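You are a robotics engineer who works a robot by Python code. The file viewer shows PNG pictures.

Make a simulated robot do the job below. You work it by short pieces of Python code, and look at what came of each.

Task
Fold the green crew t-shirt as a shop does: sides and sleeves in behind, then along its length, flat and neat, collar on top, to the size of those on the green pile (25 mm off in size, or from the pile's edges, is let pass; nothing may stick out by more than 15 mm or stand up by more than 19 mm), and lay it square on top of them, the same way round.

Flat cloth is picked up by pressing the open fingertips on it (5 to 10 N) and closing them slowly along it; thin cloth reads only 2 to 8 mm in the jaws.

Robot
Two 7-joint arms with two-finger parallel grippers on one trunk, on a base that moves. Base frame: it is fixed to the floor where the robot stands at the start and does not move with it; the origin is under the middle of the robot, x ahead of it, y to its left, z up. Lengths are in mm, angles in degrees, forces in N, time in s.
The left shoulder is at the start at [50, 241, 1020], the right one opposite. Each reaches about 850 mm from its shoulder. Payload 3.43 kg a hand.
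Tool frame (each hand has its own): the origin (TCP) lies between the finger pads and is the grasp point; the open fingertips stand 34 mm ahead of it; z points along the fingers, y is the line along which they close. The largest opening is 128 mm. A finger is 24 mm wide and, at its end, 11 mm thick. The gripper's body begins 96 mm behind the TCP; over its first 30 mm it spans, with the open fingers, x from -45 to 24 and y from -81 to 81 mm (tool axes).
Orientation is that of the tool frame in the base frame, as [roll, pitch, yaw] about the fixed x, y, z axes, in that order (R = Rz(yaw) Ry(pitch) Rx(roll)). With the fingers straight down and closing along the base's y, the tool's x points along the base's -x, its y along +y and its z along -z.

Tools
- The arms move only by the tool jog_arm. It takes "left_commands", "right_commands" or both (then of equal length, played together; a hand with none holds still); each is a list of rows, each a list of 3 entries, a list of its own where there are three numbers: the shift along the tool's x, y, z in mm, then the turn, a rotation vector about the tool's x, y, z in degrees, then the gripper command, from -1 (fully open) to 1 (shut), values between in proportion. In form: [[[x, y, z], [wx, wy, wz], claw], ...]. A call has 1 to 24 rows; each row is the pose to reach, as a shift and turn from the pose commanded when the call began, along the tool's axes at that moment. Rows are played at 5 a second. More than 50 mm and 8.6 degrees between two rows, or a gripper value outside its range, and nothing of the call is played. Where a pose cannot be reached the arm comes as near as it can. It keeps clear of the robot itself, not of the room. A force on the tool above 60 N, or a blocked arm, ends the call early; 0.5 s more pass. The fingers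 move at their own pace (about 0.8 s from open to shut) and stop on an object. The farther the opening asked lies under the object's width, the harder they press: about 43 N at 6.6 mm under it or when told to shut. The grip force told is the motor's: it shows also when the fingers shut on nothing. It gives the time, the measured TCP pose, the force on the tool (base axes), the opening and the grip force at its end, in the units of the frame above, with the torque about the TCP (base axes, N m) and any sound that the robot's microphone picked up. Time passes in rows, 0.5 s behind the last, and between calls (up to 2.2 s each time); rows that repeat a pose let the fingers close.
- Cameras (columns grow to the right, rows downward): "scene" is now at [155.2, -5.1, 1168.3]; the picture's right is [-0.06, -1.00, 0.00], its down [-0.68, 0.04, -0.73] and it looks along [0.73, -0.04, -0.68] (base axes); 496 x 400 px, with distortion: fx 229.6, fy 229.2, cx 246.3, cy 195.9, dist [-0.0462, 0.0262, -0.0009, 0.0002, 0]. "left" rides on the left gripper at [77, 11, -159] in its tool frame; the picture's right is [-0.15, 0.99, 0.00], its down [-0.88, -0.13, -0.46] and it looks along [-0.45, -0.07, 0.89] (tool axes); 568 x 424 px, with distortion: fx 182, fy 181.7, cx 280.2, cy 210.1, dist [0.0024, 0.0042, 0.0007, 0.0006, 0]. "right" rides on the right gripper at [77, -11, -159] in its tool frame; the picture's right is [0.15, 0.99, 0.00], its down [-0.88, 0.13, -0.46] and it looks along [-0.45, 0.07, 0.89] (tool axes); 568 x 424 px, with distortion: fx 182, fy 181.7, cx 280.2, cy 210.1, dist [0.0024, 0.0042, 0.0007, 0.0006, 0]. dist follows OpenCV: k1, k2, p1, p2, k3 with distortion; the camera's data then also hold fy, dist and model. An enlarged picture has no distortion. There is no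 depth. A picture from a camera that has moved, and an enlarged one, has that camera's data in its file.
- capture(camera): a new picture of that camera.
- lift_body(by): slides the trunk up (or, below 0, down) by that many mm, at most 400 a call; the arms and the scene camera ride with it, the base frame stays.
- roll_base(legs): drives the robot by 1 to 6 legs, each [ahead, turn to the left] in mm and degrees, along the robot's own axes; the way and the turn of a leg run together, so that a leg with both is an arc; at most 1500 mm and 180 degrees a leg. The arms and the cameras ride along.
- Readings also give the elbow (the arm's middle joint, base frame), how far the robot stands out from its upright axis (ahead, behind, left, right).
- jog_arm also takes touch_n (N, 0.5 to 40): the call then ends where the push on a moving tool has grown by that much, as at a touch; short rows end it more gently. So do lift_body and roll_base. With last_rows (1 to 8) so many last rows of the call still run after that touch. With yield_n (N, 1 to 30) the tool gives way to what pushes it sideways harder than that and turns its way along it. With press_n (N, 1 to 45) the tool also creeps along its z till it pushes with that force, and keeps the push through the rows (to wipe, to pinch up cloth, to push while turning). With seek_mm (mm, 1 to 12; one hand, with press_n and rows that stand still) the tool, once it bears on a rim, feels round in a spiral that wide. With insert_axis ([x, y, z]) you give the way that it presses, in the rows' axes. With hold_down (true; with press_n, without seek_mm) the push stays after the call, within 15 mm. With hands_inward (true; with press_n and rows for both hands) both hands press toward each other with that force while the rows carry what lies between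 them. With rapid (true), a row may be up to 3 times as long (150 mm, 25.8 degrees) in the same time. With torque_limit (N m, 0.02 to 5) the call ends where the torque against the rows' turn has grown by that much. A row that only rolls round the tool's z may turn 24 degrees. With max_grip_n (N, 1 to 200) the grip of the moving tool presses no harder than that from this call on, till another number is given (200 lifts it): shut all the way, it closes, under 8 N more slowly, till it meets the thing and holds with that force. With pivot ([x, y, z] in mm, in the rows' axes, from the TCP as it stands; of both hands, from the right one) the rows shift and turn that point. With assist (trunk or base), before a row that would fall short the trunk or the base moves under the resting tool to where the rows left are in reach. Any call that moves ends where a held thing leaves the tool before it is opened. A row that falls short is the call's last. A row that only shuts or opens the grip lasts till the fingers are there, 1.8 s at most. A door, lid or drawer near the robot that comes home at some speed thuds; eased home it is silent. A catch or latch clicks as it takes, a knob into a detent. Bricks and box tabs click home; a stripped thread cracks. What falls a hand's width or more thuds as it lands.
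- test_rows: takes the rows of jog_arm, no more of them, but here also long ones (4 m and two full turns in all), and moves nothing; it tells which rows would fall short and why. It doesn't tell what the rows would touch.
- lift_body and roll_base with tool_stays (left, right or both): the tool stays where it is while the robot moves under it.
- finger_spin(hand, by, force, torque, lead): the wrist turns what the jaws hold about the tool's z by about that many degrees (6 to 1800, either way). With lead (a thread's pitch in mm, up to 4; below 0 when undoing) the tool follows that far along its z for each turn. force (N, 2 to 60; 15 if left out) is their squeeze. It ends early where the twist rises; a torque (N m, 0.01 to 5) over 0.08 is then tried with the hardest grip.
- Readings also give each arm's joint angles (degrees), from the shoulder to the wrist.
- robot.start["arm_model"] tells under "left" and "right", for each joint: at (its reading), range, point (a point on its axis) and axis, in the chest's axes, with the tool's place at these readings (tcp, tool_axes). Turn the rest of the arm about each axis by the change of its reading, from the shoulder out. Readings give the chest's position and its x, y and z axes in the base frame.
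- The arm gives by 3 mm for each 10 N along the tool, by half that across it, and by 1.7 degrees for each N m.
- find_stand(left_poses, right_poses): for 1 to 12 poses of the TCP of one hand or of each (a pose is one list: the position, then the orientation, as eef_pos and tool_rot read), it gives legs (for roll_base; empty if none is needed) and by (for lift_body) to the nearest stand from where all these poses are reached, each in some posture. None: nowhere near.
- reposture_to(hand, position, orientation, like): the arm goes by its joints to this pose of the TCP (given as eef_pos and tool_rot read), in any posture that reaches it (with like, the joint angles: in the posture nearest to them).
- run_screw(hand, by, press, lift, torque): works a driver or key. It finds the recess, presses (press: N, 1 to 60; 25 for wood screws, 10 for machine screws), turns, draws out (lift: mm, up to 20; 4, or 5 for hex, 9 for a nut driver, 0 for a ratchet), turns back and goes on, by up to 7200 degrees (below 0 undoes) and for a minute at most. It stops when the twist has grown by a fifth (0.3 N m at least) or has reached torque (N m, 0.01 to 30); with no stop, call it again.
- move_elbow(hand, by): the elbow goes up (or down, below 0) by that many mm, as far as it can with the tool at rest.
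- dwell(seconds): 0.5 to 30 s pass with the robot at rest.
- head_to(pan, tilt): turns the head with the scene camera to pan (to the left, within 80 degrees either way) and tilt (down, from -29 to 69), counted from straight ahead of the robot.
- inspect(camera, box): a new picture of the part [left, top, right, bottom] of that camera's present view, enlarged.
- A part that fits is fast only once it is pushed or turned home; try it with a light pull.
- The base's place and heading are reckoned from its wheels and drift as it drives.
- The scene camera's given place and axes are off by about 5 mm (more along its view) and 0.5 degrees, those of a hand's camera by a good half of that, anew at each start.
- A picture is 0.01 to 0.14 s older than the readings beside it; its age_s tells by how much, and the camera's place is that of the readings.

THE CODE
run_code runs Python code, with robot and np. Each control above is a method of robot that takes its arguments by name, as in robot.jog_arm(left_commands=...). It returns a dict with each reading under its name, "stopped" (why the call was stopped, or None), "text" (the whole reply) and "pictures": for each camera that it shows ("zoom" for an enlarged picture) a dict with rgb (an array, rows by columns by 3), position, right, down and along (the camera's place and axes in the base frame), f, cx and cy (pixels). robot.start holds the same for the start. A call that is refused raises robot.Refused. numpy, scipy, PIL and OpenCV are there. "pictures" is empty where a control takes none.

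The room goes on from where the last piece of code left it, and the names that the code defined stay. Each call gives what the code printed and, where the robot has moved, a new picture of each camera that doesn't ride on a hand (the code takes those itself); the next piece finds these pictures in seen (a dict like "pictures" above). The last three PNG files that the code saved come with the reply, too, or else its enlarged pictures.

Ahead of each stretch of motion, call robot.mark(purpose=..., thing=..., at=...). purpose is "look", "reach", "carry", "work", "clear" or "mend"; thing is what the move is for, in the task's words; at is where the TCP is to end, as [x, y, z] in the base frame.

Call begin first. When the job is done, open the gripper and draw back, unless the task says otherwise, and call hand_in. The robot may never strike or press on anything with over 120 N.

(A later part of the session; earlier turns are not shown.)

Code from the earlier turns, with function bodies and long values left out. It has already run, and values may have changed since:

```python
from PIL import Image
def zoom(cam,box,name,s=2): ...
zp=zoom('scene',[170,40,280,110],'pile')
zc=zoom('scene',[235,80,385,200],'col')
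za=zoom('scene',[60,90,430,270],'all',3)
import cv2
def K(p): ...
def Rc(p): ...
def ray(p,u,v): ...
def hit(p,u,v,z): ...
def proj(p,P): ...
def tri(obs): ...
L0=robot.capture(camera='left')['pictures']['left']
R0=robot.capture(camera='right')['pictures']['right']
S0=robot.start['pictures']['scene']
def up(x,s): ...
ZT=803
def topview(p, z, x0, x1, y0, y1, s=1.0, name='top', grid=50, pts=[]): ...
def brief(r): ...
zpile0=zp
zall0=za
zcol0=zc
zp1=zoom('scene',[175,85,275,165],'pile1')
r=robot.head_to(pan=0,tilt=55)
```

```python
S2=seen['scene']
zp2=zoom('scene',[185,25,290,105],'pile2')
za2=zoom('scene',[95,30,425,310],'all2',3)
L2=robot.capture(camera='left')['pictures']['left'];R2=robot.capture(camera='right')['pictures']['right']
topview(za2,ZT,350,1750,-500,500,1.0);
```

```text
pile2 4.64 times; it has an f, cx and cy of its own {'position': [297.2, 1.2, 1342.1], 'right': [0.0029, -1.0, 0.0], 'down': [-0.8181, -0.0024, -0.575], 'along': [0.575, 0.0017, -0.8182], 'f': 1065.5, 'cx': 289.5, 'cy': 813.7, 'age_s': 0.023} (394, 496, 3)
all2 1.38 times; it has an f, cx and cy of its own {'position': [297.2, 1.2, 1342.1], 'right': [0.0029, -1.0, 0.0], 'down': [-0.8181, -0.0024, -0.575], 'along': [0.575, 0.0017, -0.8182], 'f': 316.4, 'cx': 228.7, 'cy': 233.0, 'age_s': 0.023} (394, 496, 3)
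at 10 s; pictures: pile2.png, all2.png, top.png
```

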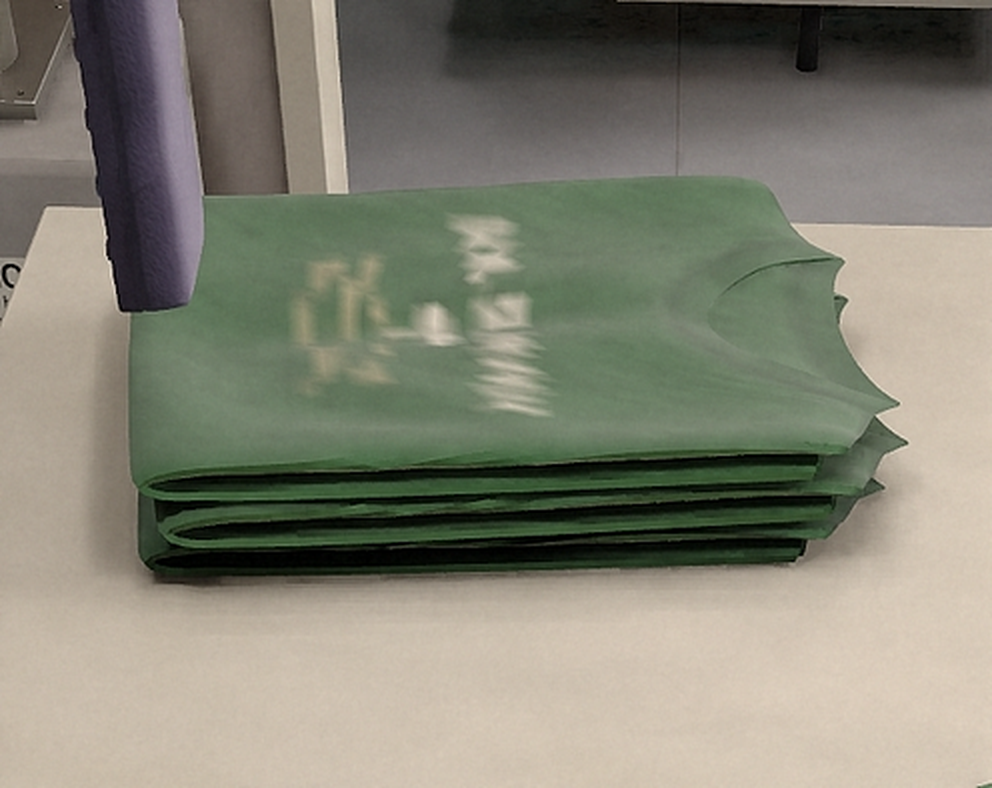

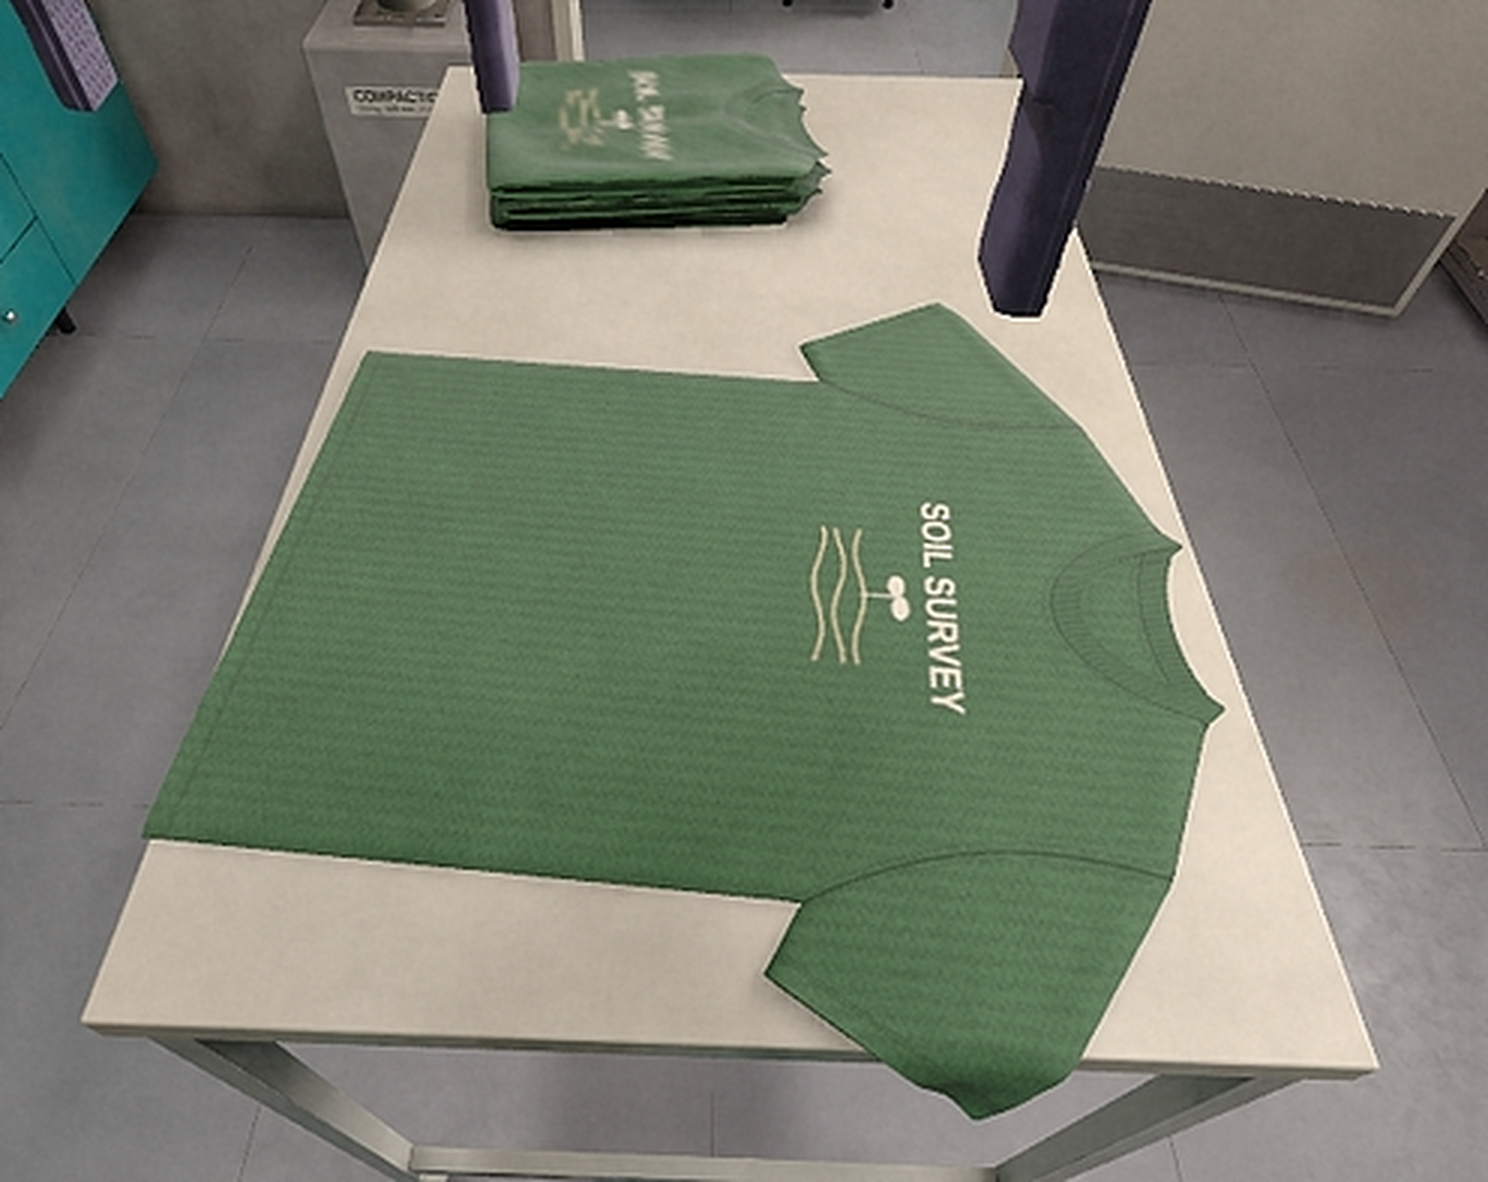

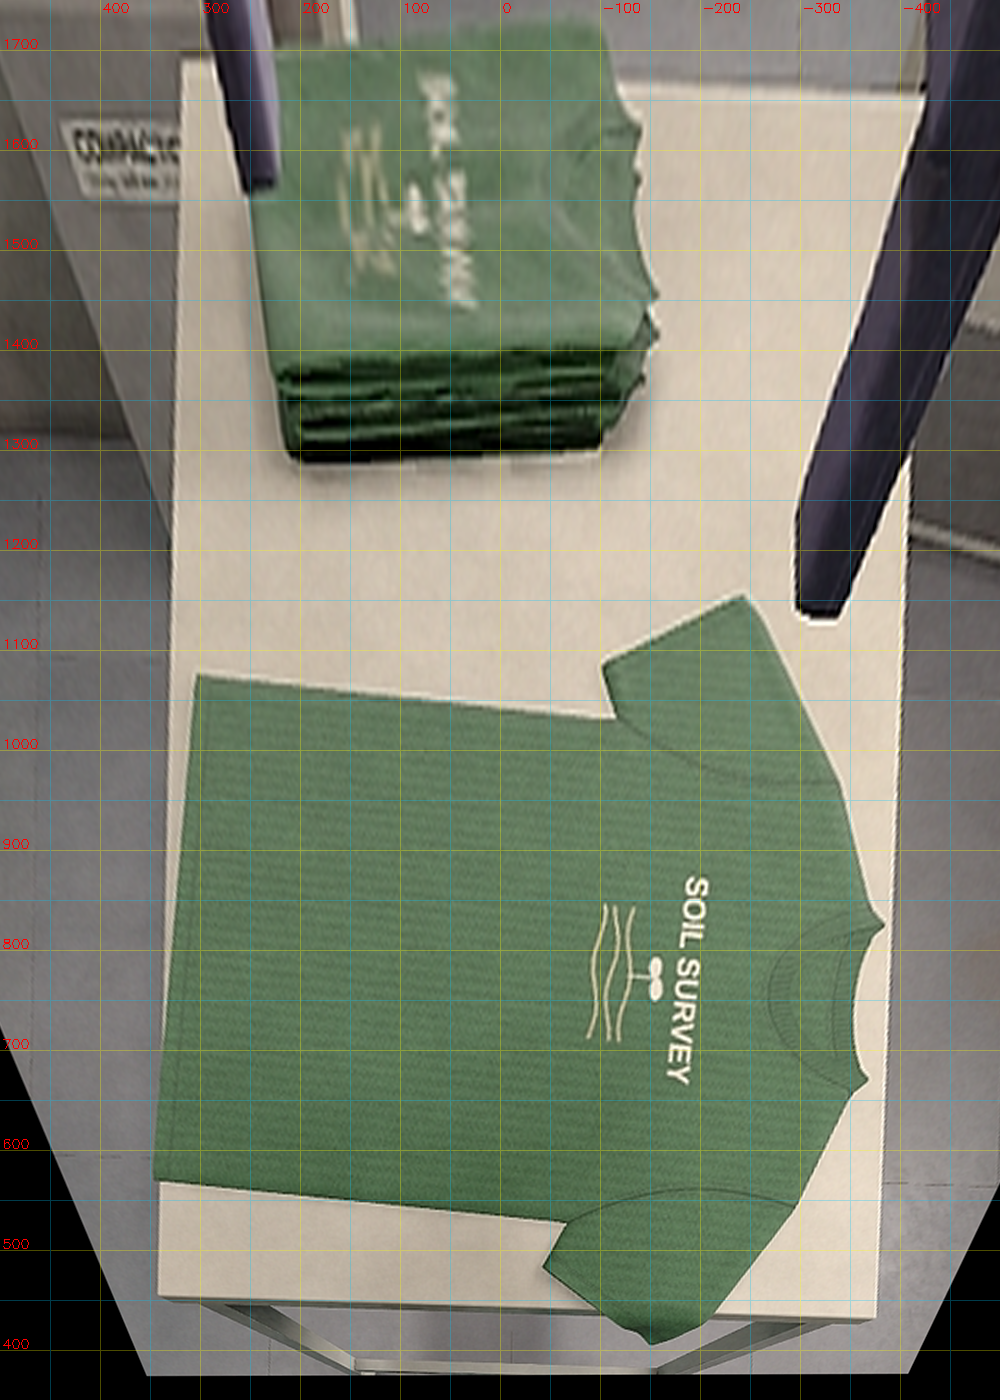

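```python
from scipy.optimize import least_squares
from scipy.spatial.transform import Rotation as Rot
def adj(p,w,t):
    q=dict(p); R=Rc(p); R2=Rot.from_rotvec(np.radians(w)).as_matrix()@R
    q['right'],q['down'],q['along']=R2; q['position']=np.array(p['position'])+R.T@np.array(t); return q
views=dict(a0=(zall0,3,'s',0),p0=(zpile0,2,'s',0),c0=(zcol0,2,'s',0),p1=(zp1,2,'s',0),a2=(za2,3,'s',1),p2=(zp2,2,'s',1),L0=(L0,2,'l',0),R0=(R0,2,'r',0))
obs={
'tNL':dict(a0=(25,808),a2=(82,1021),L0=(767,230),R0=(903,443)),
'tNR':dict(a0=(1441,778),a2=(1379,1068),L0=(67,318),R0=(349,347)),
'tFL':dict(a2=(447,67),p2=(45,207)),
'tFR':dict(a0=(975,135)),
'hemN':dict(a0=(120,646),a2=(143,836),L0=(758,346),R0=(860,510)),
'hemF':dict(a0=(386,301),a2=(366,351)),
'pitN':dict(a0=(822,672),a2=(802,903),L0=(386,362),R0=(594,449)),
'pitF':dict(a0=(812,309),a2=(819,381),p0=(830,703),c0=(183,196),p1=(836,648)),
'slN':dict(a0=(790,730),a2=(765,973),L0=(391,320),R0=(617,424)),
'slF':dict(a0=(793,288),a2=(800,346),p0=(786,656),c0=(148,160),p1=(796,590)),
'slF2':dict(a0=(912,260),a2=(938,303),c0=(345,113)),
'shN':dict(a0=(1200,636),a2=(1172,880),c0=(815,735),L0=(203,402)),
'colN':dict(a0=(1223,513),a2=(1224,709),c0=(857,527),L0=(208,493)),
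'colF':dict(a0=(1160,404),a2=(1182,547),c0=(754,350)),
'PcN':dict(p0=(824,375),p1=(836,258),p2=(901,404)),
'PcF':dict(p0=(767,298),p1=(783,153),p2=(844,260)),
'PcN2':dict(p0=(834,412),p1=(846,289),p2=(908,443)),
'PcN3':dict(p0=(817,454),p1=(829,325),p2=(886,487)),
'PshN':dict(p0=(783,387),p1=(795,289),p2=(852,447)),
'PshF':dict(p0=(692,247),p1=(708,97),p2=(760,181)),
'Pb':dict(p0=(745,497),p1=(757,383),p2=(797,561)),
}
names=list(obs)
P0=[]
for n in names:
    k,uv=next(iter(obs[n].items())); p,s,_,_=views[k]
    P0.append(hit(p,up(uv[0],s),up(uv[1],s),850 if n[0]=='P' else 803))
def cams(x):
    out={}
    for k,(p,s,c,m) in views.items():
        i={'s':0,'l':6,'r':12}[c]; q=adj(p,x[i:i+3],x[i+3:i+6])
        if m:
            Rz=Rot.from_euler('z',x[20],degrees=True).as_matrix(); c0=np.array([152,0,0])
            q['position']=Rz@(q['position']-c0)+c0+[x[18],x[19],0]
            for a in('right','down','along'): q[a]=Rz@q[a]
        out[k]=q
    return out
def res(x):
    C=cams(x);P=dict(zip(names,x[22:].reshape(-1,3)));r=[]
    for n in names:
        for k,uv in obs[n].items():
            s=views[k][1]; r+=list((proj(C[k],P[n])[0]-[up(uv[0],s),up(uv[1],s)])/(0.7 if n!='PshF' else 3))
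        if n[0]=='t': r.append((P[n][2]-x[21])/0.3)
        elif n[0]!='P': r.append((P[n][2]-x[21]-3)/1.5)
    r+=list((P['tFL']-P['tNL']-P['tFR']+P['tNR'])[:2]/1); a=P['tFL']-P['tNL'];b=P['tNR']-P['tNL']; r.append(a@b/np.linalg.norm(a)/1)
    r+=list(x[0:3]/.5)+list(x[3:6]/[4,4,7])+list(x[6:9]/.3)+list(x[9:12]/3)+list(x[12:15]/.3)+list(x[15:18]/3)+list(x[18:21]/[4,4,.3])
    return np.array(r)
sol=least_squares(res,np.r_[np.zeros(21),803,np.ravel(P0)],loss='soft_l1')
x=sol.x;np.set_printoptions(suppress=True,precision=2,linewidth=150)
print(x[:22],np.sqrt(np.mean(sol.fun**2)))
PP=dict(zip(names,x[22:].reshape(-1,3)))
for n in names: print(n,PP[n].round(1))
cal=dict(scene=(x[0:3].copy(),x[3:6].copy()),left=(x[6:9].copy(),x[9:12].copy()),right=(x[12:15].copy(),x[15:18].copy()))
C=cams(x)
topview(C['p2'],PP['PshN'][2]+3,1200,1650,-200,280,2.0,'ptop');
```

```text
[  0.96  -0.34   0.16   0.79  -0.28  -4.84   0.01   0.11  -0.12  -0.62  -0.01   1.37  -0.01  -0.18   0.19   1.26  -0.06  -0.63   0.68  -0.66  -0.07
 797.97] 0.4301639335522177
tNL [446.2 338.6 798. ]
tNR [ 422.4 -387.7  798. ]
tFL [1635.8  299.2  798. ]
tFR [1612.  -427.3  798. ]
hemN [560.5 339.3 801.2]
hemF [1051.7  293.2  800.9]
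pitN [516.9 -72.8 800.7]
pitF [1012.2 -122.8  800.5]
slN [473.6 -49.7 801. ]
slF [1061.8 -108.4  801.1]
slF2 [1132.5 -245.   801. ]
shN [ 532.1 -303.8  800.7]
colN [ 658.5 -376.3  801.1]
colF [ 811.8 -391.8  801.1]
PcN [1339.8 -154.8  838. ]
PcF [1481.9 -137.5  839.5]
PcN2 [1342.1 -161.2  818.9]
PcN3 [1342.8 -153.1  797.6]
PshN [1273.9 -125.6  851.1]
PshF [1534.6  -96.2  853.9]
Pb [1274.3 -106.8  798.4]
at 10 s; pictures: ptop.png
```

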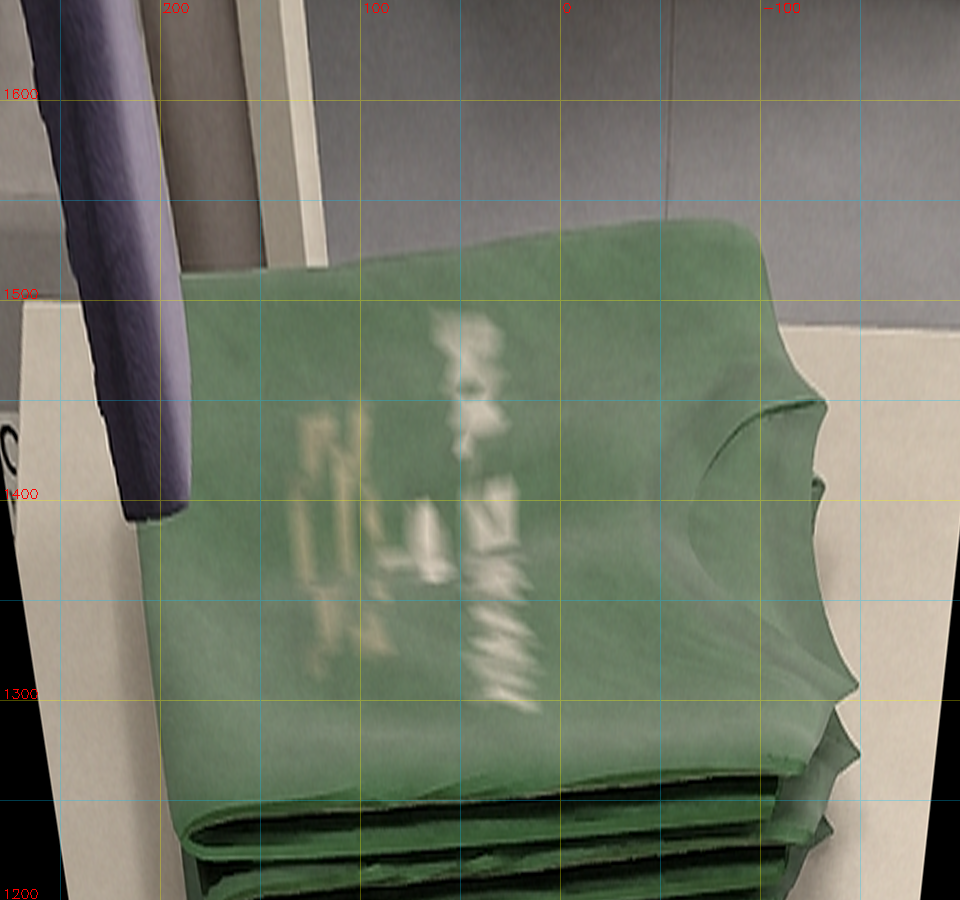

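```python
from scipy.spatial.transform import Slerp
from scipy.interpolate import PchipInterpolator
ZT=799.
state=dict(r)
def pose(h): return np.array(state[h+'_eef_pos'],float),Rot.from_euler('xyz',state[h+'_tool_rot'],degrees=True)
def claw(g): return float(np.clip(1-g/64.,-1,1))
def ori(xdir,tilt=0,toward=None):
    x=np.array([xdir[0],xdir[1],0.]);x/=np.linalg.norm(x);z=np.array([0,0,-1.]);R=Rot.from_matrix(np.array([x,np.cross(z,x),z]).T)
    if tilt:
        t=np.array([toward[0],toward[1],0.]);t/=np.linalg.norm(t)
        R=Rot.from_rotvec(np.cross(z,t)*np.radians(tilt))*R
    return R
def rows(h,poses):
    p0,R0=pose(h)
    return [[R0.inv().apply(p-p0).round(2).tolist(),(R0.inv()*R).as_rotvec(degrees=True).round(3).tolist(),claw(g)] for p,R,g in poses]
def ease(n,a=0.25):
    t=np.linspace(0,1,1001);v=np.minimum(1,np.minimum(t+.02,1.02-t)/a);s=np.cumsum(v);s=(s-s[0])/(s[-1]-s[0]);return np.interp(np.arange(1,n+1)/n,t,s)
def path(keys,n,ts=None,a=0.25):
    ts=np.linspace(0,1,len(keys)) if ts is None else np.array(ts,float)
    P=PchipInterpolator(ts,np.array([k[0] for k in keys]));S=Slerp(ts,Rot.concatenate([k[1] for k in keys]))
    return [(P(s),S(min(1,s)),float(np.interp(s,ts,[k[2] for k in keys]))) for s in ease(n,a)]
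def show(r):
    print('t',r['time_s'],'stopped',r['stopped'])
    for h in('left','right'): print(h,r[h+'_eef_pos'],r[h+'_tool_rot'],'F',r[h+'_ft_force'],'open',r[h+'_opening'],r[h+'_grip_force'],'q',r[h+'_joint angles'],'elb',r[h+'_elbow'])
    ex={k:v for k,v in r.items() if not k.startswith(('left_','right_')) and k not in('pictures','text','time_s','stopped','chest axes','arm_model')}
    ex.update({k:v for k,v in r.items() if 'mean' in k}); print(ex)
def go(L=None,R=None,**kw):
    global state
    a={}
    if L: a['left_commands']=rows('left',L)
    if R: a['right_commands']=rows('right',R)
    r=robot.jog_arm(**a,**kw); state=dict(r); show(r); return r
def test(L=None,R=None):
    a={}
    if L: a['left_commands']=rows('left',L)
    if R: a['right_commands']=rows('right',R)
    print(robot.test_rows(**a)['text'])
def V(x,y,z): return np.array([x,y,z],float)
def cap(c): return adj(robot.capture(camera=c)['pictures'][c],*cal[c])
def zm(c,box): return adj(robot.inspect(camera=c,box=box)['pictures']['zoom'],*cal[c])
def save(p,name,s=2): im=Image.fromarray(p['rgb']); im.resize((im.width*s,im.height*s),Image.LANCZOS).save(name+'.png')
O=(PP['colN']+PP['colF'])/2; Hc=(PP['hemN']+PP['hemF'])/2
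u=Hc-O;u[2]=0;print(np.linalg.norm(u));u/=np.linalg.norm(u);v=V(u[1],-u[0],0)
for n in names[4:14]: print(n,round((PP[n]-O)@u),round((PP[n]-O)@v))
O[2]=ZT
gL=O+u*682-v*137;gR=O+u*57-v*137;print(gL,gR)
oL,oR=ori(-u),ori(u)
G=56
pL=path([(*pose('left'),128),(gL+V(0,0,140),oL,G),(gL+V(0,0,62),oL,G)],18,[0,.82,1],a=.2)
pR=path([(*pose('right'),128),(gR+V(0,0,140),oR,G),(gR+V(0,0,62),oR,G)],18,[0,.82,1],a=.2)
test(pL,pR)
ut=V(.033,.9995,0);vt=V(.9995,-.033,0)
def tcp(tip,R): return tip-R.apply([0,0,34])
def pair(c,half,d,tilt,g):
    a=ori(-d,tilt,V(d[1],-d[0],0));b=ori(d,tilt,V(d[1],-d[0],0))
    return (tcp(c+d*half,a),a,g),(tcp(c-d*half,b),b,g)
seq=[pair(V(770,-8,ZT+245),313,ut,15,0),pair(V(630,-5,ZT+130),313,ut,30,0),pair(V(480,-3,ZT+15),313,ut,45,0),pair(V(720,-10,ZT),313,ut,0,0),pair(V(470,-3,ZT+245),313,ut,0,0),pair(V(700,-10,ZT+10),313,ut,-15,0)]
test([pL[8],pL[-1]]+[s[0] for s in seq],[pR[8],pR[-1]]+[s[1] for s in seq])
```

```text
703.8674478083573
hemN 702 -247
hemF 706 247
pitN 288 -249
pitF 288 249
slN 306 -294
slF 307 297
slF2 178 381
shN 59 -210
colN 0 -77
colF 0 77
[667.59 308.26 799.  ] [ 604.59 -313.56  799.  ]
every row is in reach
right hand would fall short: row 5 (row 5: joint 4, 5 at its end (1 is at the shoulder); short by 95.0 mm and 7.0 degrees; another posture of the arm reaches the last pose; with assist the robot looks for a place from which the rows are in reach)
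at 10 s; pictures: scene
```

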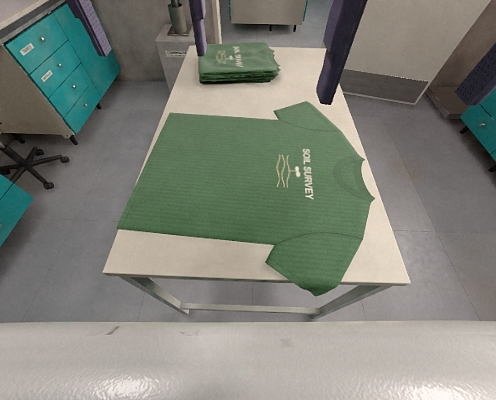

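```python
robot.mark(purpose='reach',thing='green crew t-shirt, near fold line at hem and shoulder',at=(gL+V(0,0,36)).round().tolist())
r=go(pL,pR)
L3=cap('left');R3=cap('right')
a=topview(L3,ZT+3,540,800,170,400,3,'l',pts=[gL]);b=topview(R3,ZT+3,480,740,-420,-170,3,'r',pts=[gR])
Image.fromarray(np.hstack([L3['rgb'],R3['rgb']])).save('hands.png')
```

```text
t 13.8 stopped None
left [667.6, 308.0, 860.3] [179.8, 0.0, -95.7] F [-2.2, 0.5, 0.2] open 55.6 0.1 q [98.2, 43.5, -124.3, 82.7, -79.3, 62.8, -61.1] elb [437.0, 444.0, 1231.0]
right [604.7, -313.0, 860.9] [-179.9, 0.1, 84.3] F [-0.8, -1.7, 2.3] open 55.9 0.0 q [99.3, 55.0, -123.3, 100.1, -89.0, 64.0, -40.7] elb [396.0, -484.0, 1229.0]
{"left joints allow a turn about the tool's z of": [110.0, -240.0], "right joints allow a turn about the tool's z of": [210.0, -130.0], 'trunk travel left (down, up)': [-382.0, 19.0], 'robot x, y, heading': [151.9, 5.3, 0.1], 'stands out': [580.0, 280.0, 520.0, 560.0], 'chest position': [153.0, 0.6, 1208.5], 'head pan, tilt': [-0.1, 54.9], 'stops so far': 1}
at 14 s; pictures: scene, l.png, r.png, hands.png
```

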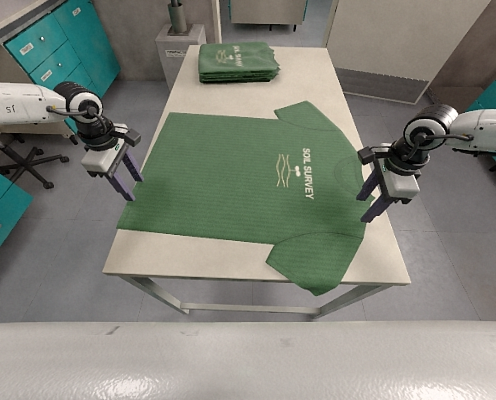

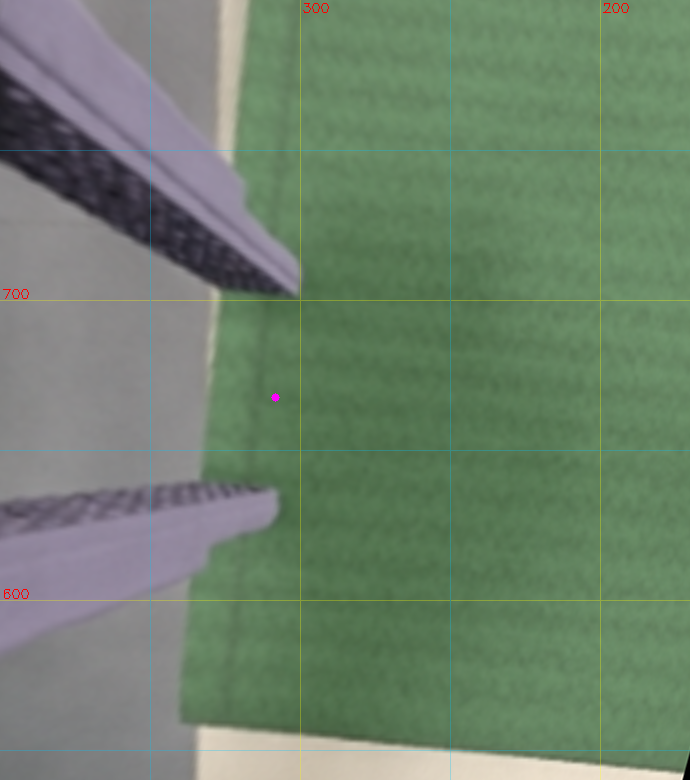

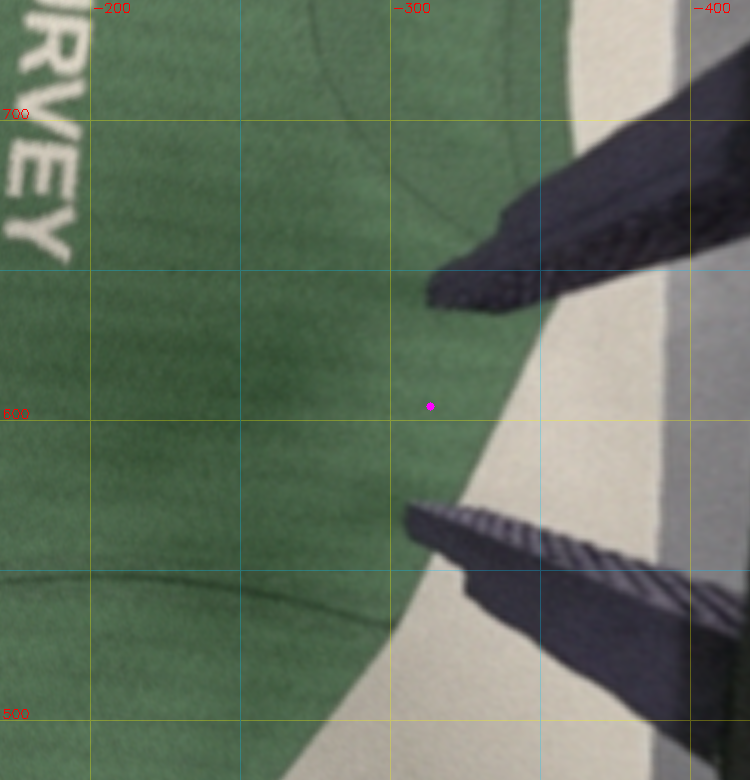

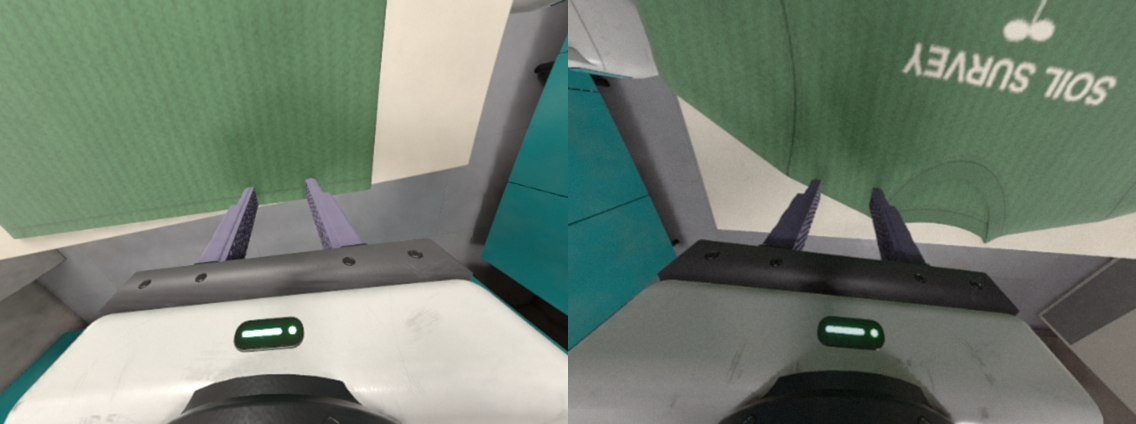

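```python
gR=gR+u*5
pL=path([(*pose('left'),G),(gL+V(0,0,40),oL,G)],3);pR=path([(*pose('right'),G),(gR+V(0,0,40),oR,G)],3)
r=go(pL+[pL[-1]]*5,pR+[pR[-1]]*5,press_n=7)
print(r['text'])
```

```text
t 15.6 stopped None
left [668.0, 308.0, 836.2] [-179.7, 0.1, -95.7] F [-1.3, 0.1, 8.4] open 55.8 0.6 q [95.0, 42.5, -124.3, 81.1, -80.8, 60.0, -60.9] elb [441.0, 440.0, 1218.0]
right [605.2, -309.2, 836.7] [179.8, 0.0, 84.2] F [-1.9, -0.9, 7.1] open 55.9 0.1 q [95.9, 53.3, -123.5, 98.2, -90.7, 60.9, -39.9] elb [404.0, -478.0, 1218.0]
{"left joints allow a turn about the tool's z of": [110.0, -240.0], "right joints allow a turn about the tool's z of": [210.0, -130.0], 'trunk travel left (down, up)': [-382.0, 19.0], 'robot x, y, heading': [151.9, 5.3, 0.1], 'stands out': [580.0, 280.0, 510.0, 550.0], 'chest position': [152.0, 0.6, 1208.6], 'head pan, tilt': [-0.1, 54.9], 'stops so far': 1, 'left_mean force': [-0.42, -0.19, 8.51], 'right_mean force': [-1.23, -0.31, 2.86]}
time_s: 15.6
left_eef_pos: [668.0, 308.0, 836.2]
left_tool_rot: [-179.7, 0.1, -95.7]
left_ft_force: [-1.3, 0.1, 8.4]
left_mean force: [-0.42, -0.19, 8.51]
left_wrist_torque: [0.13, -0.02, 0.1]
left_opening: 55.8
left_grip_force: 0.6
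left_joint angles: [95.0, 42.5, -124.3, 81.1, -80.8, 60.0, -60.9]
left_elbow: [441.0, 440.0, 1218.0]
right_eef_pos: [605.2, -309.2, 836.7]
right_tool_rot: [179.8, 0.0, 84.2]
right_ft_force: [-1.9, -0.9, 7.1]
right_mean force: [-1.23, -0.31, 2.86]
right_wrist_torque: [0.07, -0.16, 0.06]
right_opening: 55.9
right_grip_force: 0.1
right_joint angles: [95.9, 53.3, -123.5, 98.2, -90.7, 60.9, -39.9]
right_elbow: [404.0, -478.0, 1218.0]
left joints allow a turn about the tool's z of: [110.0, -240.0]
right joints allow a turn about the tool's z of: [210.0, -130.0]
trunk travel left (down, up): [-382.0, 19.0]
robot x, y, heading: [151.9, 5.3, 0.1]
stands out: [580.0, 280.0, 510.0, 550.0]
chest position: [152.0, 0.6, 1208.6]
chest axes: [[1.0, 0.004, 0.0011], [-0.004, 1.0, 0.0], [-0.0011, 0.0, 1.0]]
head pan, tilt: [-0.1, 54.9]
stops so far: 1
at 16 s; pictures: scene
```

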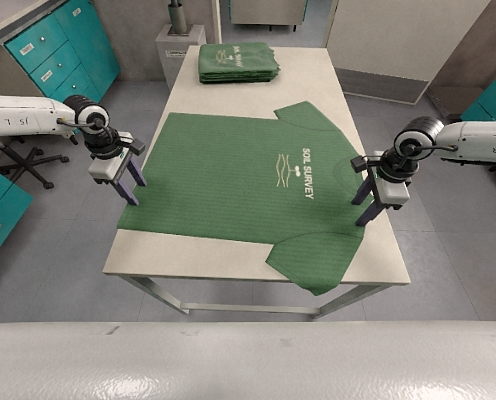

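```python
robot.mark(purpose='work',thing='green crew t-shirt, pinch the near fold line',at=state['left_eef_pos'])
gs=[50,44,38,32,26,20,14,0,0,0]
r=go([(*pose('left'),g) for g in gs],[(*pose('right'),g) for g in gs],press_n=7)
def hz(name='hands',box=[190,100,390,250]):
    a=zm('left',box);b=zm('right',box)
    Image.fromarray(np.hstack([a['rgb'],b['rgb']])).save(name+'.png');return a,b
hz()
save(zm('scene',[95,90,425,310]),'sc',2)
```

```text
t 25.1 stopped None
left [667.9, 307.8, 836.3] [-179.5, -0.2, -96.1] F [-1.3, -2.1, 7.5] open 4.4 9.5 q [94.8, 42.9, -124.0, 81.3, -80.9, 59.8, -61.4] elb [440.0, 442.0, 1217.0]
right [606.2, -308.3, 836.8] [179.6, 0.0, 84.0] F [-0.4, 0.5, 5.6] open 4.8 10.6 q [95.6, 53.3, -123.0, 98.3, -91.0, 61.0, -39.4] elb [404.0, -478.0, 1217.0]
{"left joints allow a turn about the tool's z of": [110.0, -240.0], "right joints allow a turn about the tool's z of": [210.0, -130.0], 'trunk travel left (down, up)': [-382.0, 19.0], 'robot x, y, heading': [151.9, 5.4, 0.1], 'stands out': [580.0, 280.0, 510.0, 550.0], 'chest position': [152.1, 0.6, 1208.5], 'head pan, tilt': [-0.1, 54.9], 'stops so far': 1, 'left_mean force': [-1.09, -1.73, 6.84], 'right_mean force': [-0.69, 0.11, 6.97]}
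at 25 s; pictures: scene, hands.png, sc.png
```

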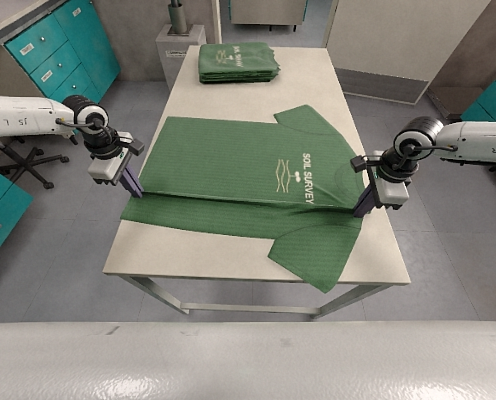

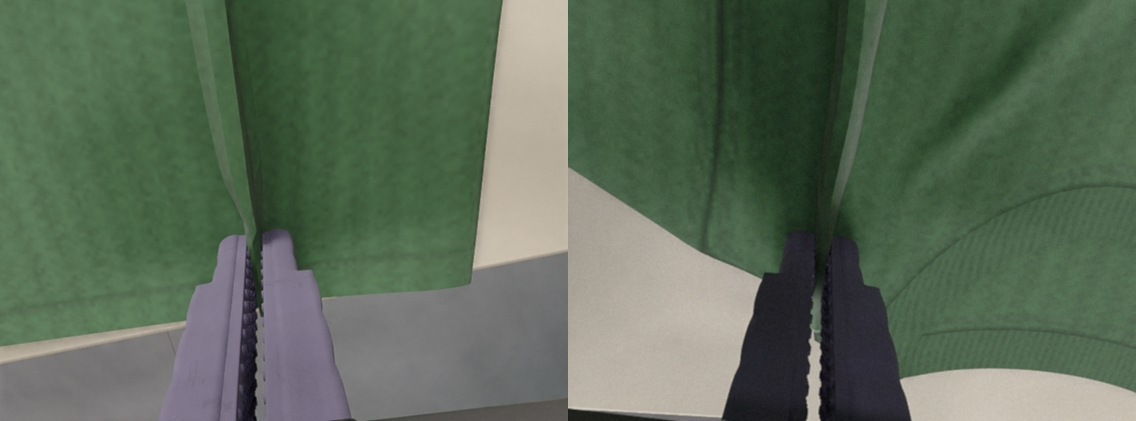

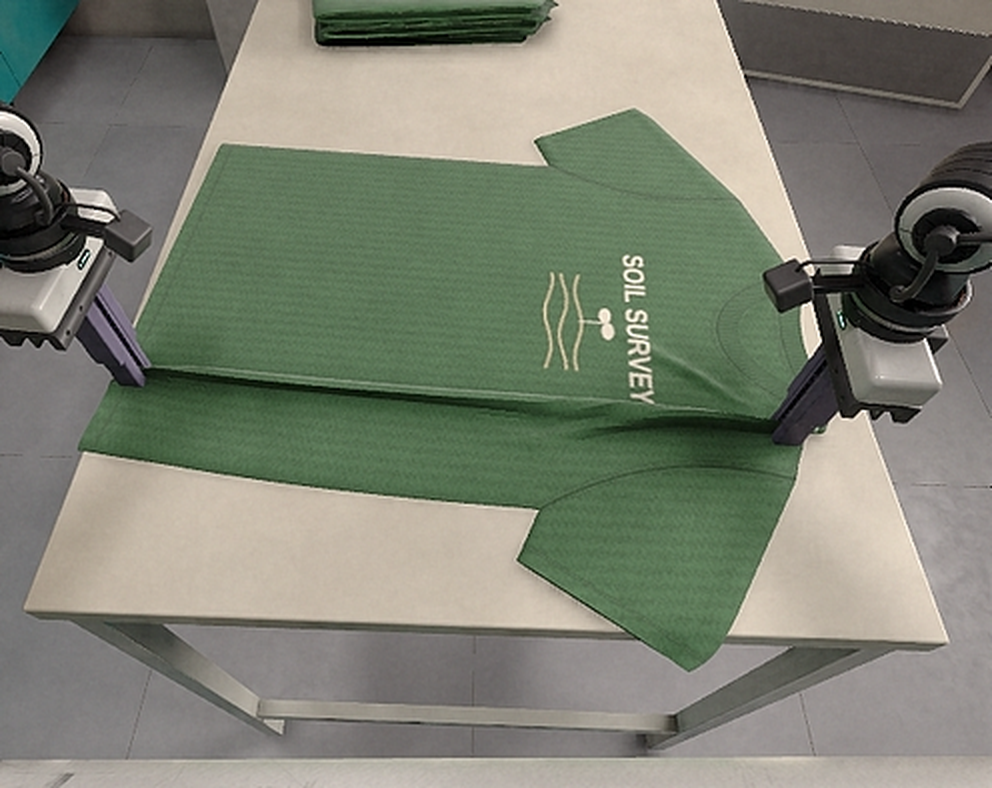

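```python
def pairpath(keys,n,ts=None,a=.25):
    return path([k[0] for k in keys],n,ts,a),path([k[1] for k in keys],n,ts,a)
def now(g): return (*pose('left'),g),(*pose('right'),g)
half=311.5
dm=(u+ut)/np.linalg.norm(u+ut)
keys=[now(0),pair(V(672,-2,ZT+110),half,dm,3,0),pair(V(760,-6,ZT+245),half,ut,10,0)]
pL,pR=pairpath(keys,16,[0,.42,1])
k2=[keys[-1],pair(V(480,-2,ZT+14),half,ut,25,0)]
qL,qR=pairpath(k2,8)
test(pL+qL,pR+qR)
robot.mark(purpose='work',thing='green crew t-shirt, fold the near side under',at=keys[-1][0][0].round().tolist())
r=go(pL,pR)
def hands(name='hands'):
    a=cap('left');b=cap('right');Image.fromarray(np.hstack([a['rgb'],b['rgb']])).resize((1704,636),Image.LANCZOS).save(name+'.png');return a,b
hands()
save(zm('scene',[60,20,440,310]),'sc',2)
```

```text
every row is in reach
t 28.6 stopped None
left [765.5, 305.3, 1073.6] [-170.6, 0.3, -91.9] F [-2.5, -1.1, 0.3] open 4.2 8.5 q [112.9, 36.1, -114.2, 64.5, -73.0, 80.4, -67.5] elb [445.0, 411.0, 1305.0]
right [743.8, -318.1, 1073.6] [170.4, -0.2, 88.1] F [-0.1, 0.9, 0.2] open 4.6 10.7 q [113.0, 42.9, -110.8, 72.6, -77.2, 82.1, -60.9] elb [428.0, -437.0, 1298.0]
{"left joints allow a turn about the tool's z of": [100.0, -240.0], "right joints allow a turn about the tool's z of": [240.0, -110.0], 'trunk travel left (down, up)': [-382.0, 19.0], 'robot x, y, heading': [151.9, 5.4, 0.1], 'stands out': [660.0, 280.0, 480.0, 510.0], 'chest position': [153.1, 0.6, 1210.6], 'head pan, tilt': [-0.1, 54.9], 'stops so far': 1}
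at 29 s; pictures: scene, hands.png, sc.png
```

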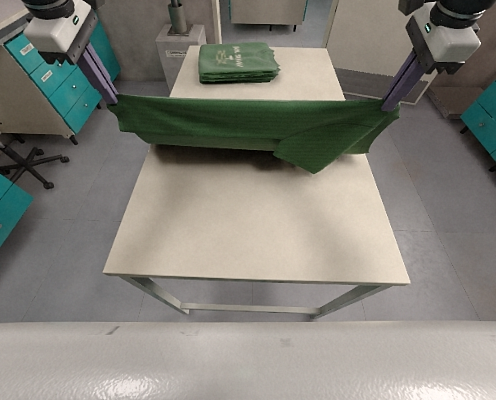

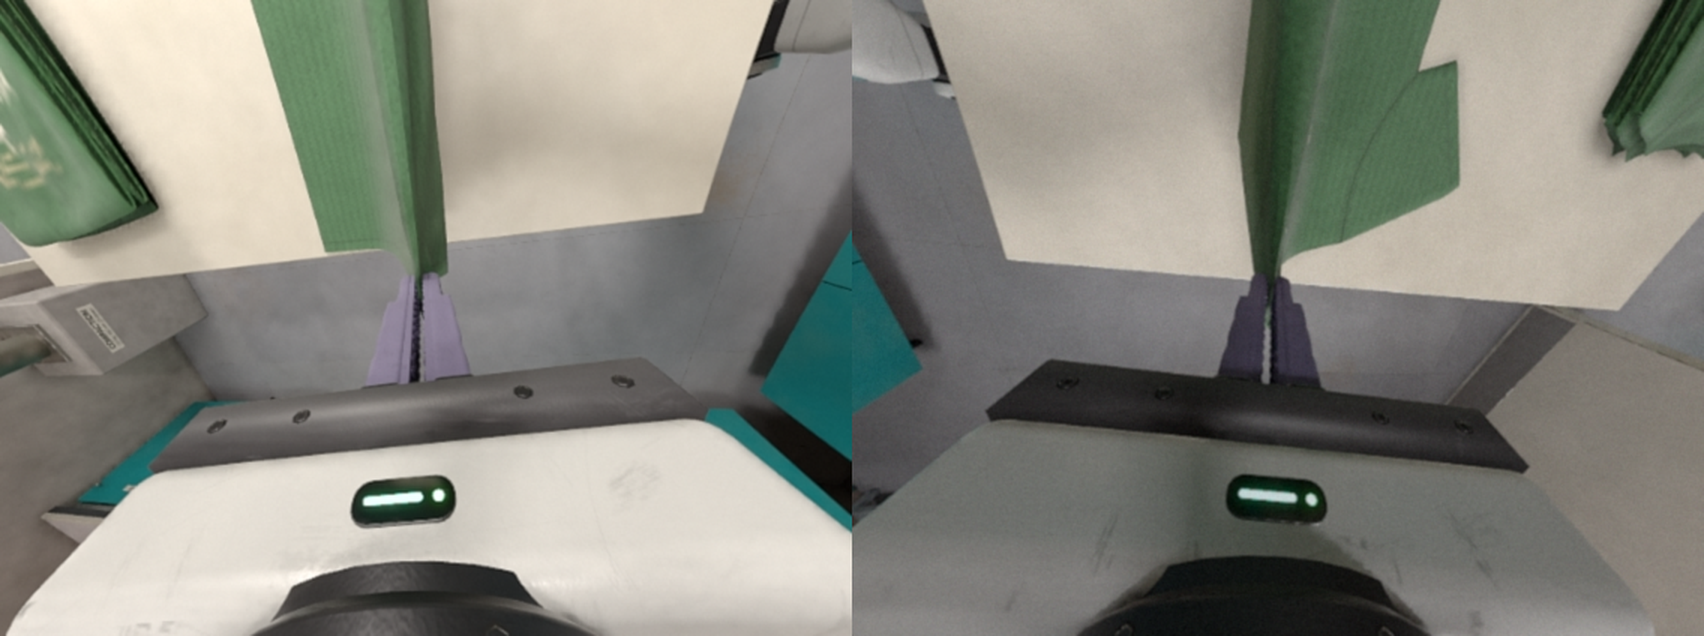

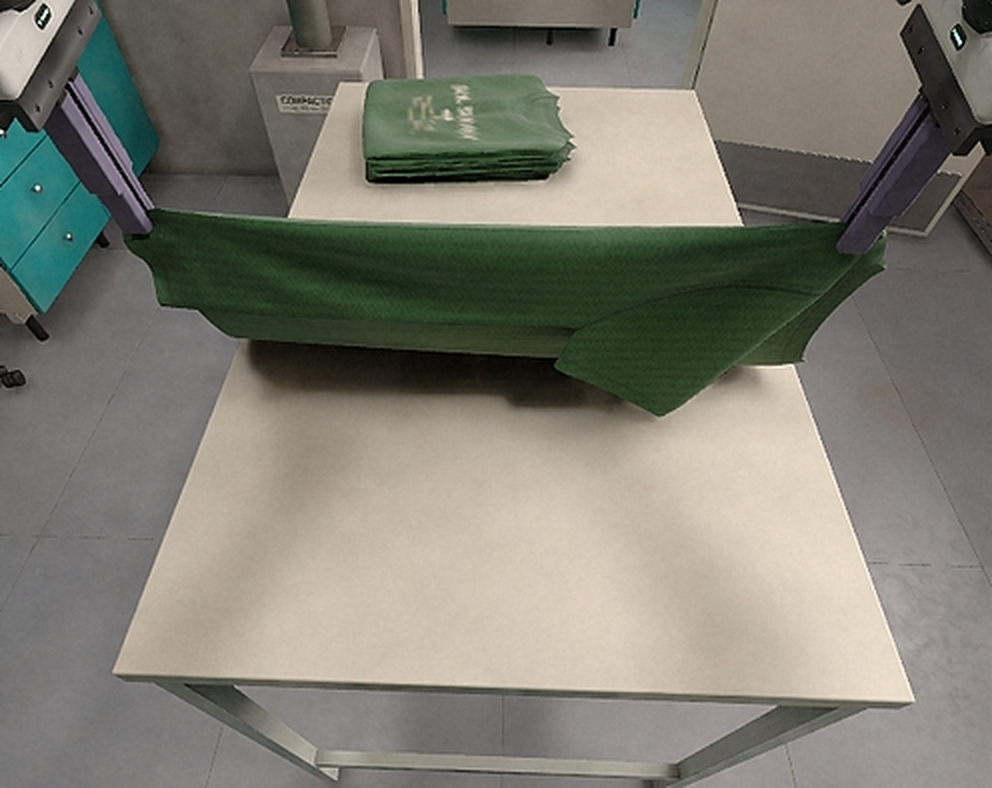

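```python
La,Ra=cap('left'),cap('right');Sa=zm('scene',[60,20,440,310])
print('sleeve tip',tri([(Sa,up(660,2),up(416,2)),(Ra,up(1238-852,1.5),up(135,1.5))]))
print('hem corner',tri([(Sa,up(160,2),up(305,2)),(La,up(447,1.5),up(274,1.5))]))
print(hit(La,up(326,1.5),up(251,1.5),802),hit(La,up(252,1.5),up(0,1.5),802),hit(Ra,up(1420-852,1.5),up(70,1.5),802),hit(Ra,up(1460-852,1.5),up(186,1.5),802))
for uv in [(152,208),(300,219),(500,225),(700,226),(840,222)]:
    o,d=ray(Sa,up(uv[0],2),up(uv[1],2)); t=((V(757,-6,0)-o)@vt)/(d@vt); print((o+d*t).round())
for uv in [(160,305),(300,315),(450,325),(575,330),(556,368)]:
    o,d=ray(Sa,up(uv[0],2),up(uv[1],2)); t=((V(738,-6,0)-o)@vt)/(d@vt); print((o+d*t).round())
topview(La,853,1200,1600,-200,320,2,'pl');
```

```text
sleeve tip (array([ 730.39, -201.  ,  825.35]), [np.float64(0.6084723463948221), np.float64(0.6084723463947865)])
hem corner (array([761.86, 325.39, 954.47]), [np.float64(0.6432638872009624), np.float64(0.6432638872012038)])
[978.86 313.21 802.  ] [961.85  15.44 802.  ] [961.02 -96.53 802.  ] [1086.59 -219.35  802.  ]
[ 767.  287. 1055.]
[ 763.  161. 1048.]
[ 757.  -12. 1048.]
[ 751. -182. 1052.]
[ 747. -297. 1059.]
[749. 315. 966.]
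[744. 181. 958.]
[739.  35. 951.]
[735. -88. 949.]
[736. -75. 896.]
at 30 s; pictures: pl.png
```

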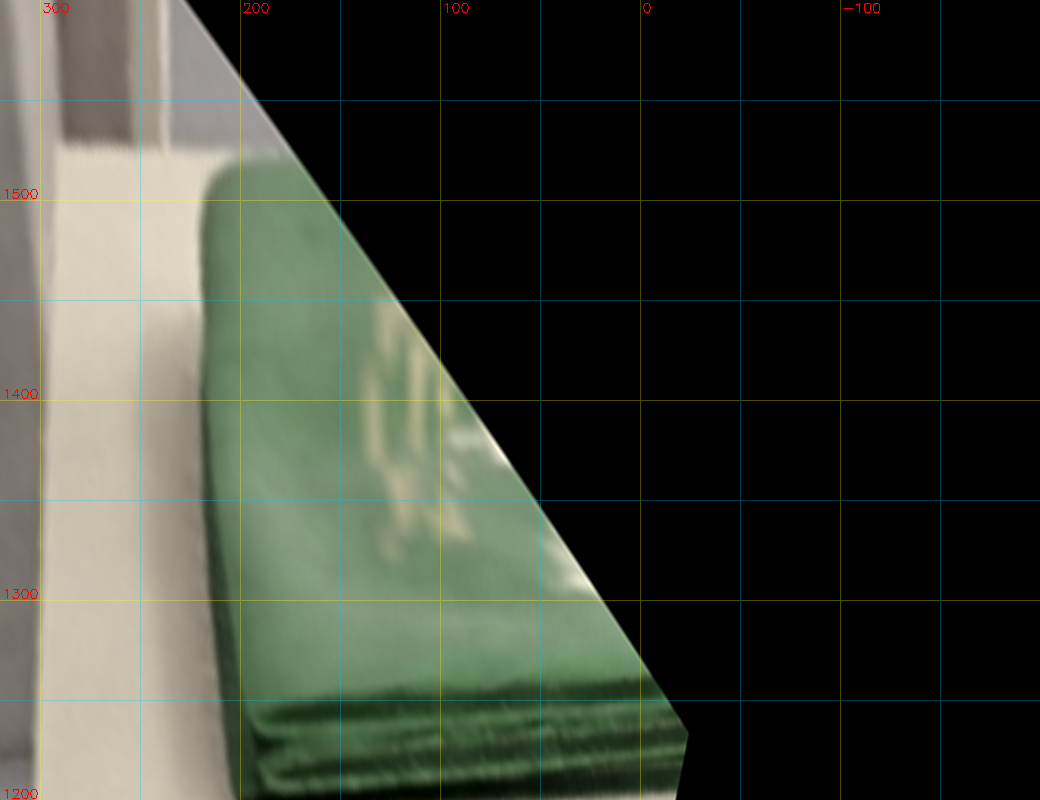

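```python
def cen(x,z): return V(x,-2-(x-480)*0.015,ZT+z)
wp=[(772,223,11),(725,209,13),(600,95,20),(560,80,22),(484,14,25)]
keys=[now(0)]+[pair(cen(x,z),half,ut,t,0) for x,z,t in wp]
def arc(keys):
    d=np.r_[0,np.cumsum([np.linalg.norm(b[0][0]-a[0][0]) for a,b in zip(keys,keys[1:])])];return d/d[-1]
pL,pR=pairpath(keys,24,arc(keys),a=.12)
test(pL,pR)
robot.mark(purpose='work',thing='green crew t-shirt, fold the near side under',at=keys[-1][0][0].round().tolist())
r=go(pL,pR)
hands()
Sa=zm('scene',[85,90,425,310]);save(Sa,'sc',2)
topview(Sa,ZT+5,400,1050,-450,400,1.4);
```

```text
every row is in reach
t 34.8 stopped None
left [480.6, 308.2, 842.5] [-154.5, -0.3, -92.0] F [-0.4, -0.2, 2.2] open 4.2 7.9 q [80.0, 83.5, -122.3, 140.1, -152.8, 56.1, -13.6] elb [250.0, 548.0, 1191.0]
right [460.1, -313.7, 843.3] [155.1, 0.1, 88.3] F [1.5, 0.9, 2.0] open 4.6 10.4 q [77.7, 86.7, -122.7, 143.3, -156.2, 58.7, -9.6] elb [237.0, -549.0, 1192.0]
{"left joints allow a turn about the tool's z of": [160.0, -180.0], "right joints allow a turn about the tool's z of": [180.0, -160.0], 'trunk travel left (down, up)': [-382.0, 19.0], 'robot x, y, heading': [151.9, 5.4, 0.1], 'stands out': [360.0, 280.0, 610.0, 610.0], 'chest position': [152.9, 0.7, 1210.4], 'head pan, tilt': [-0.1, 54.9], 'stops so far': 1}
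at 35 s; pictures: scene, hands.png, sc.png, top.png
```

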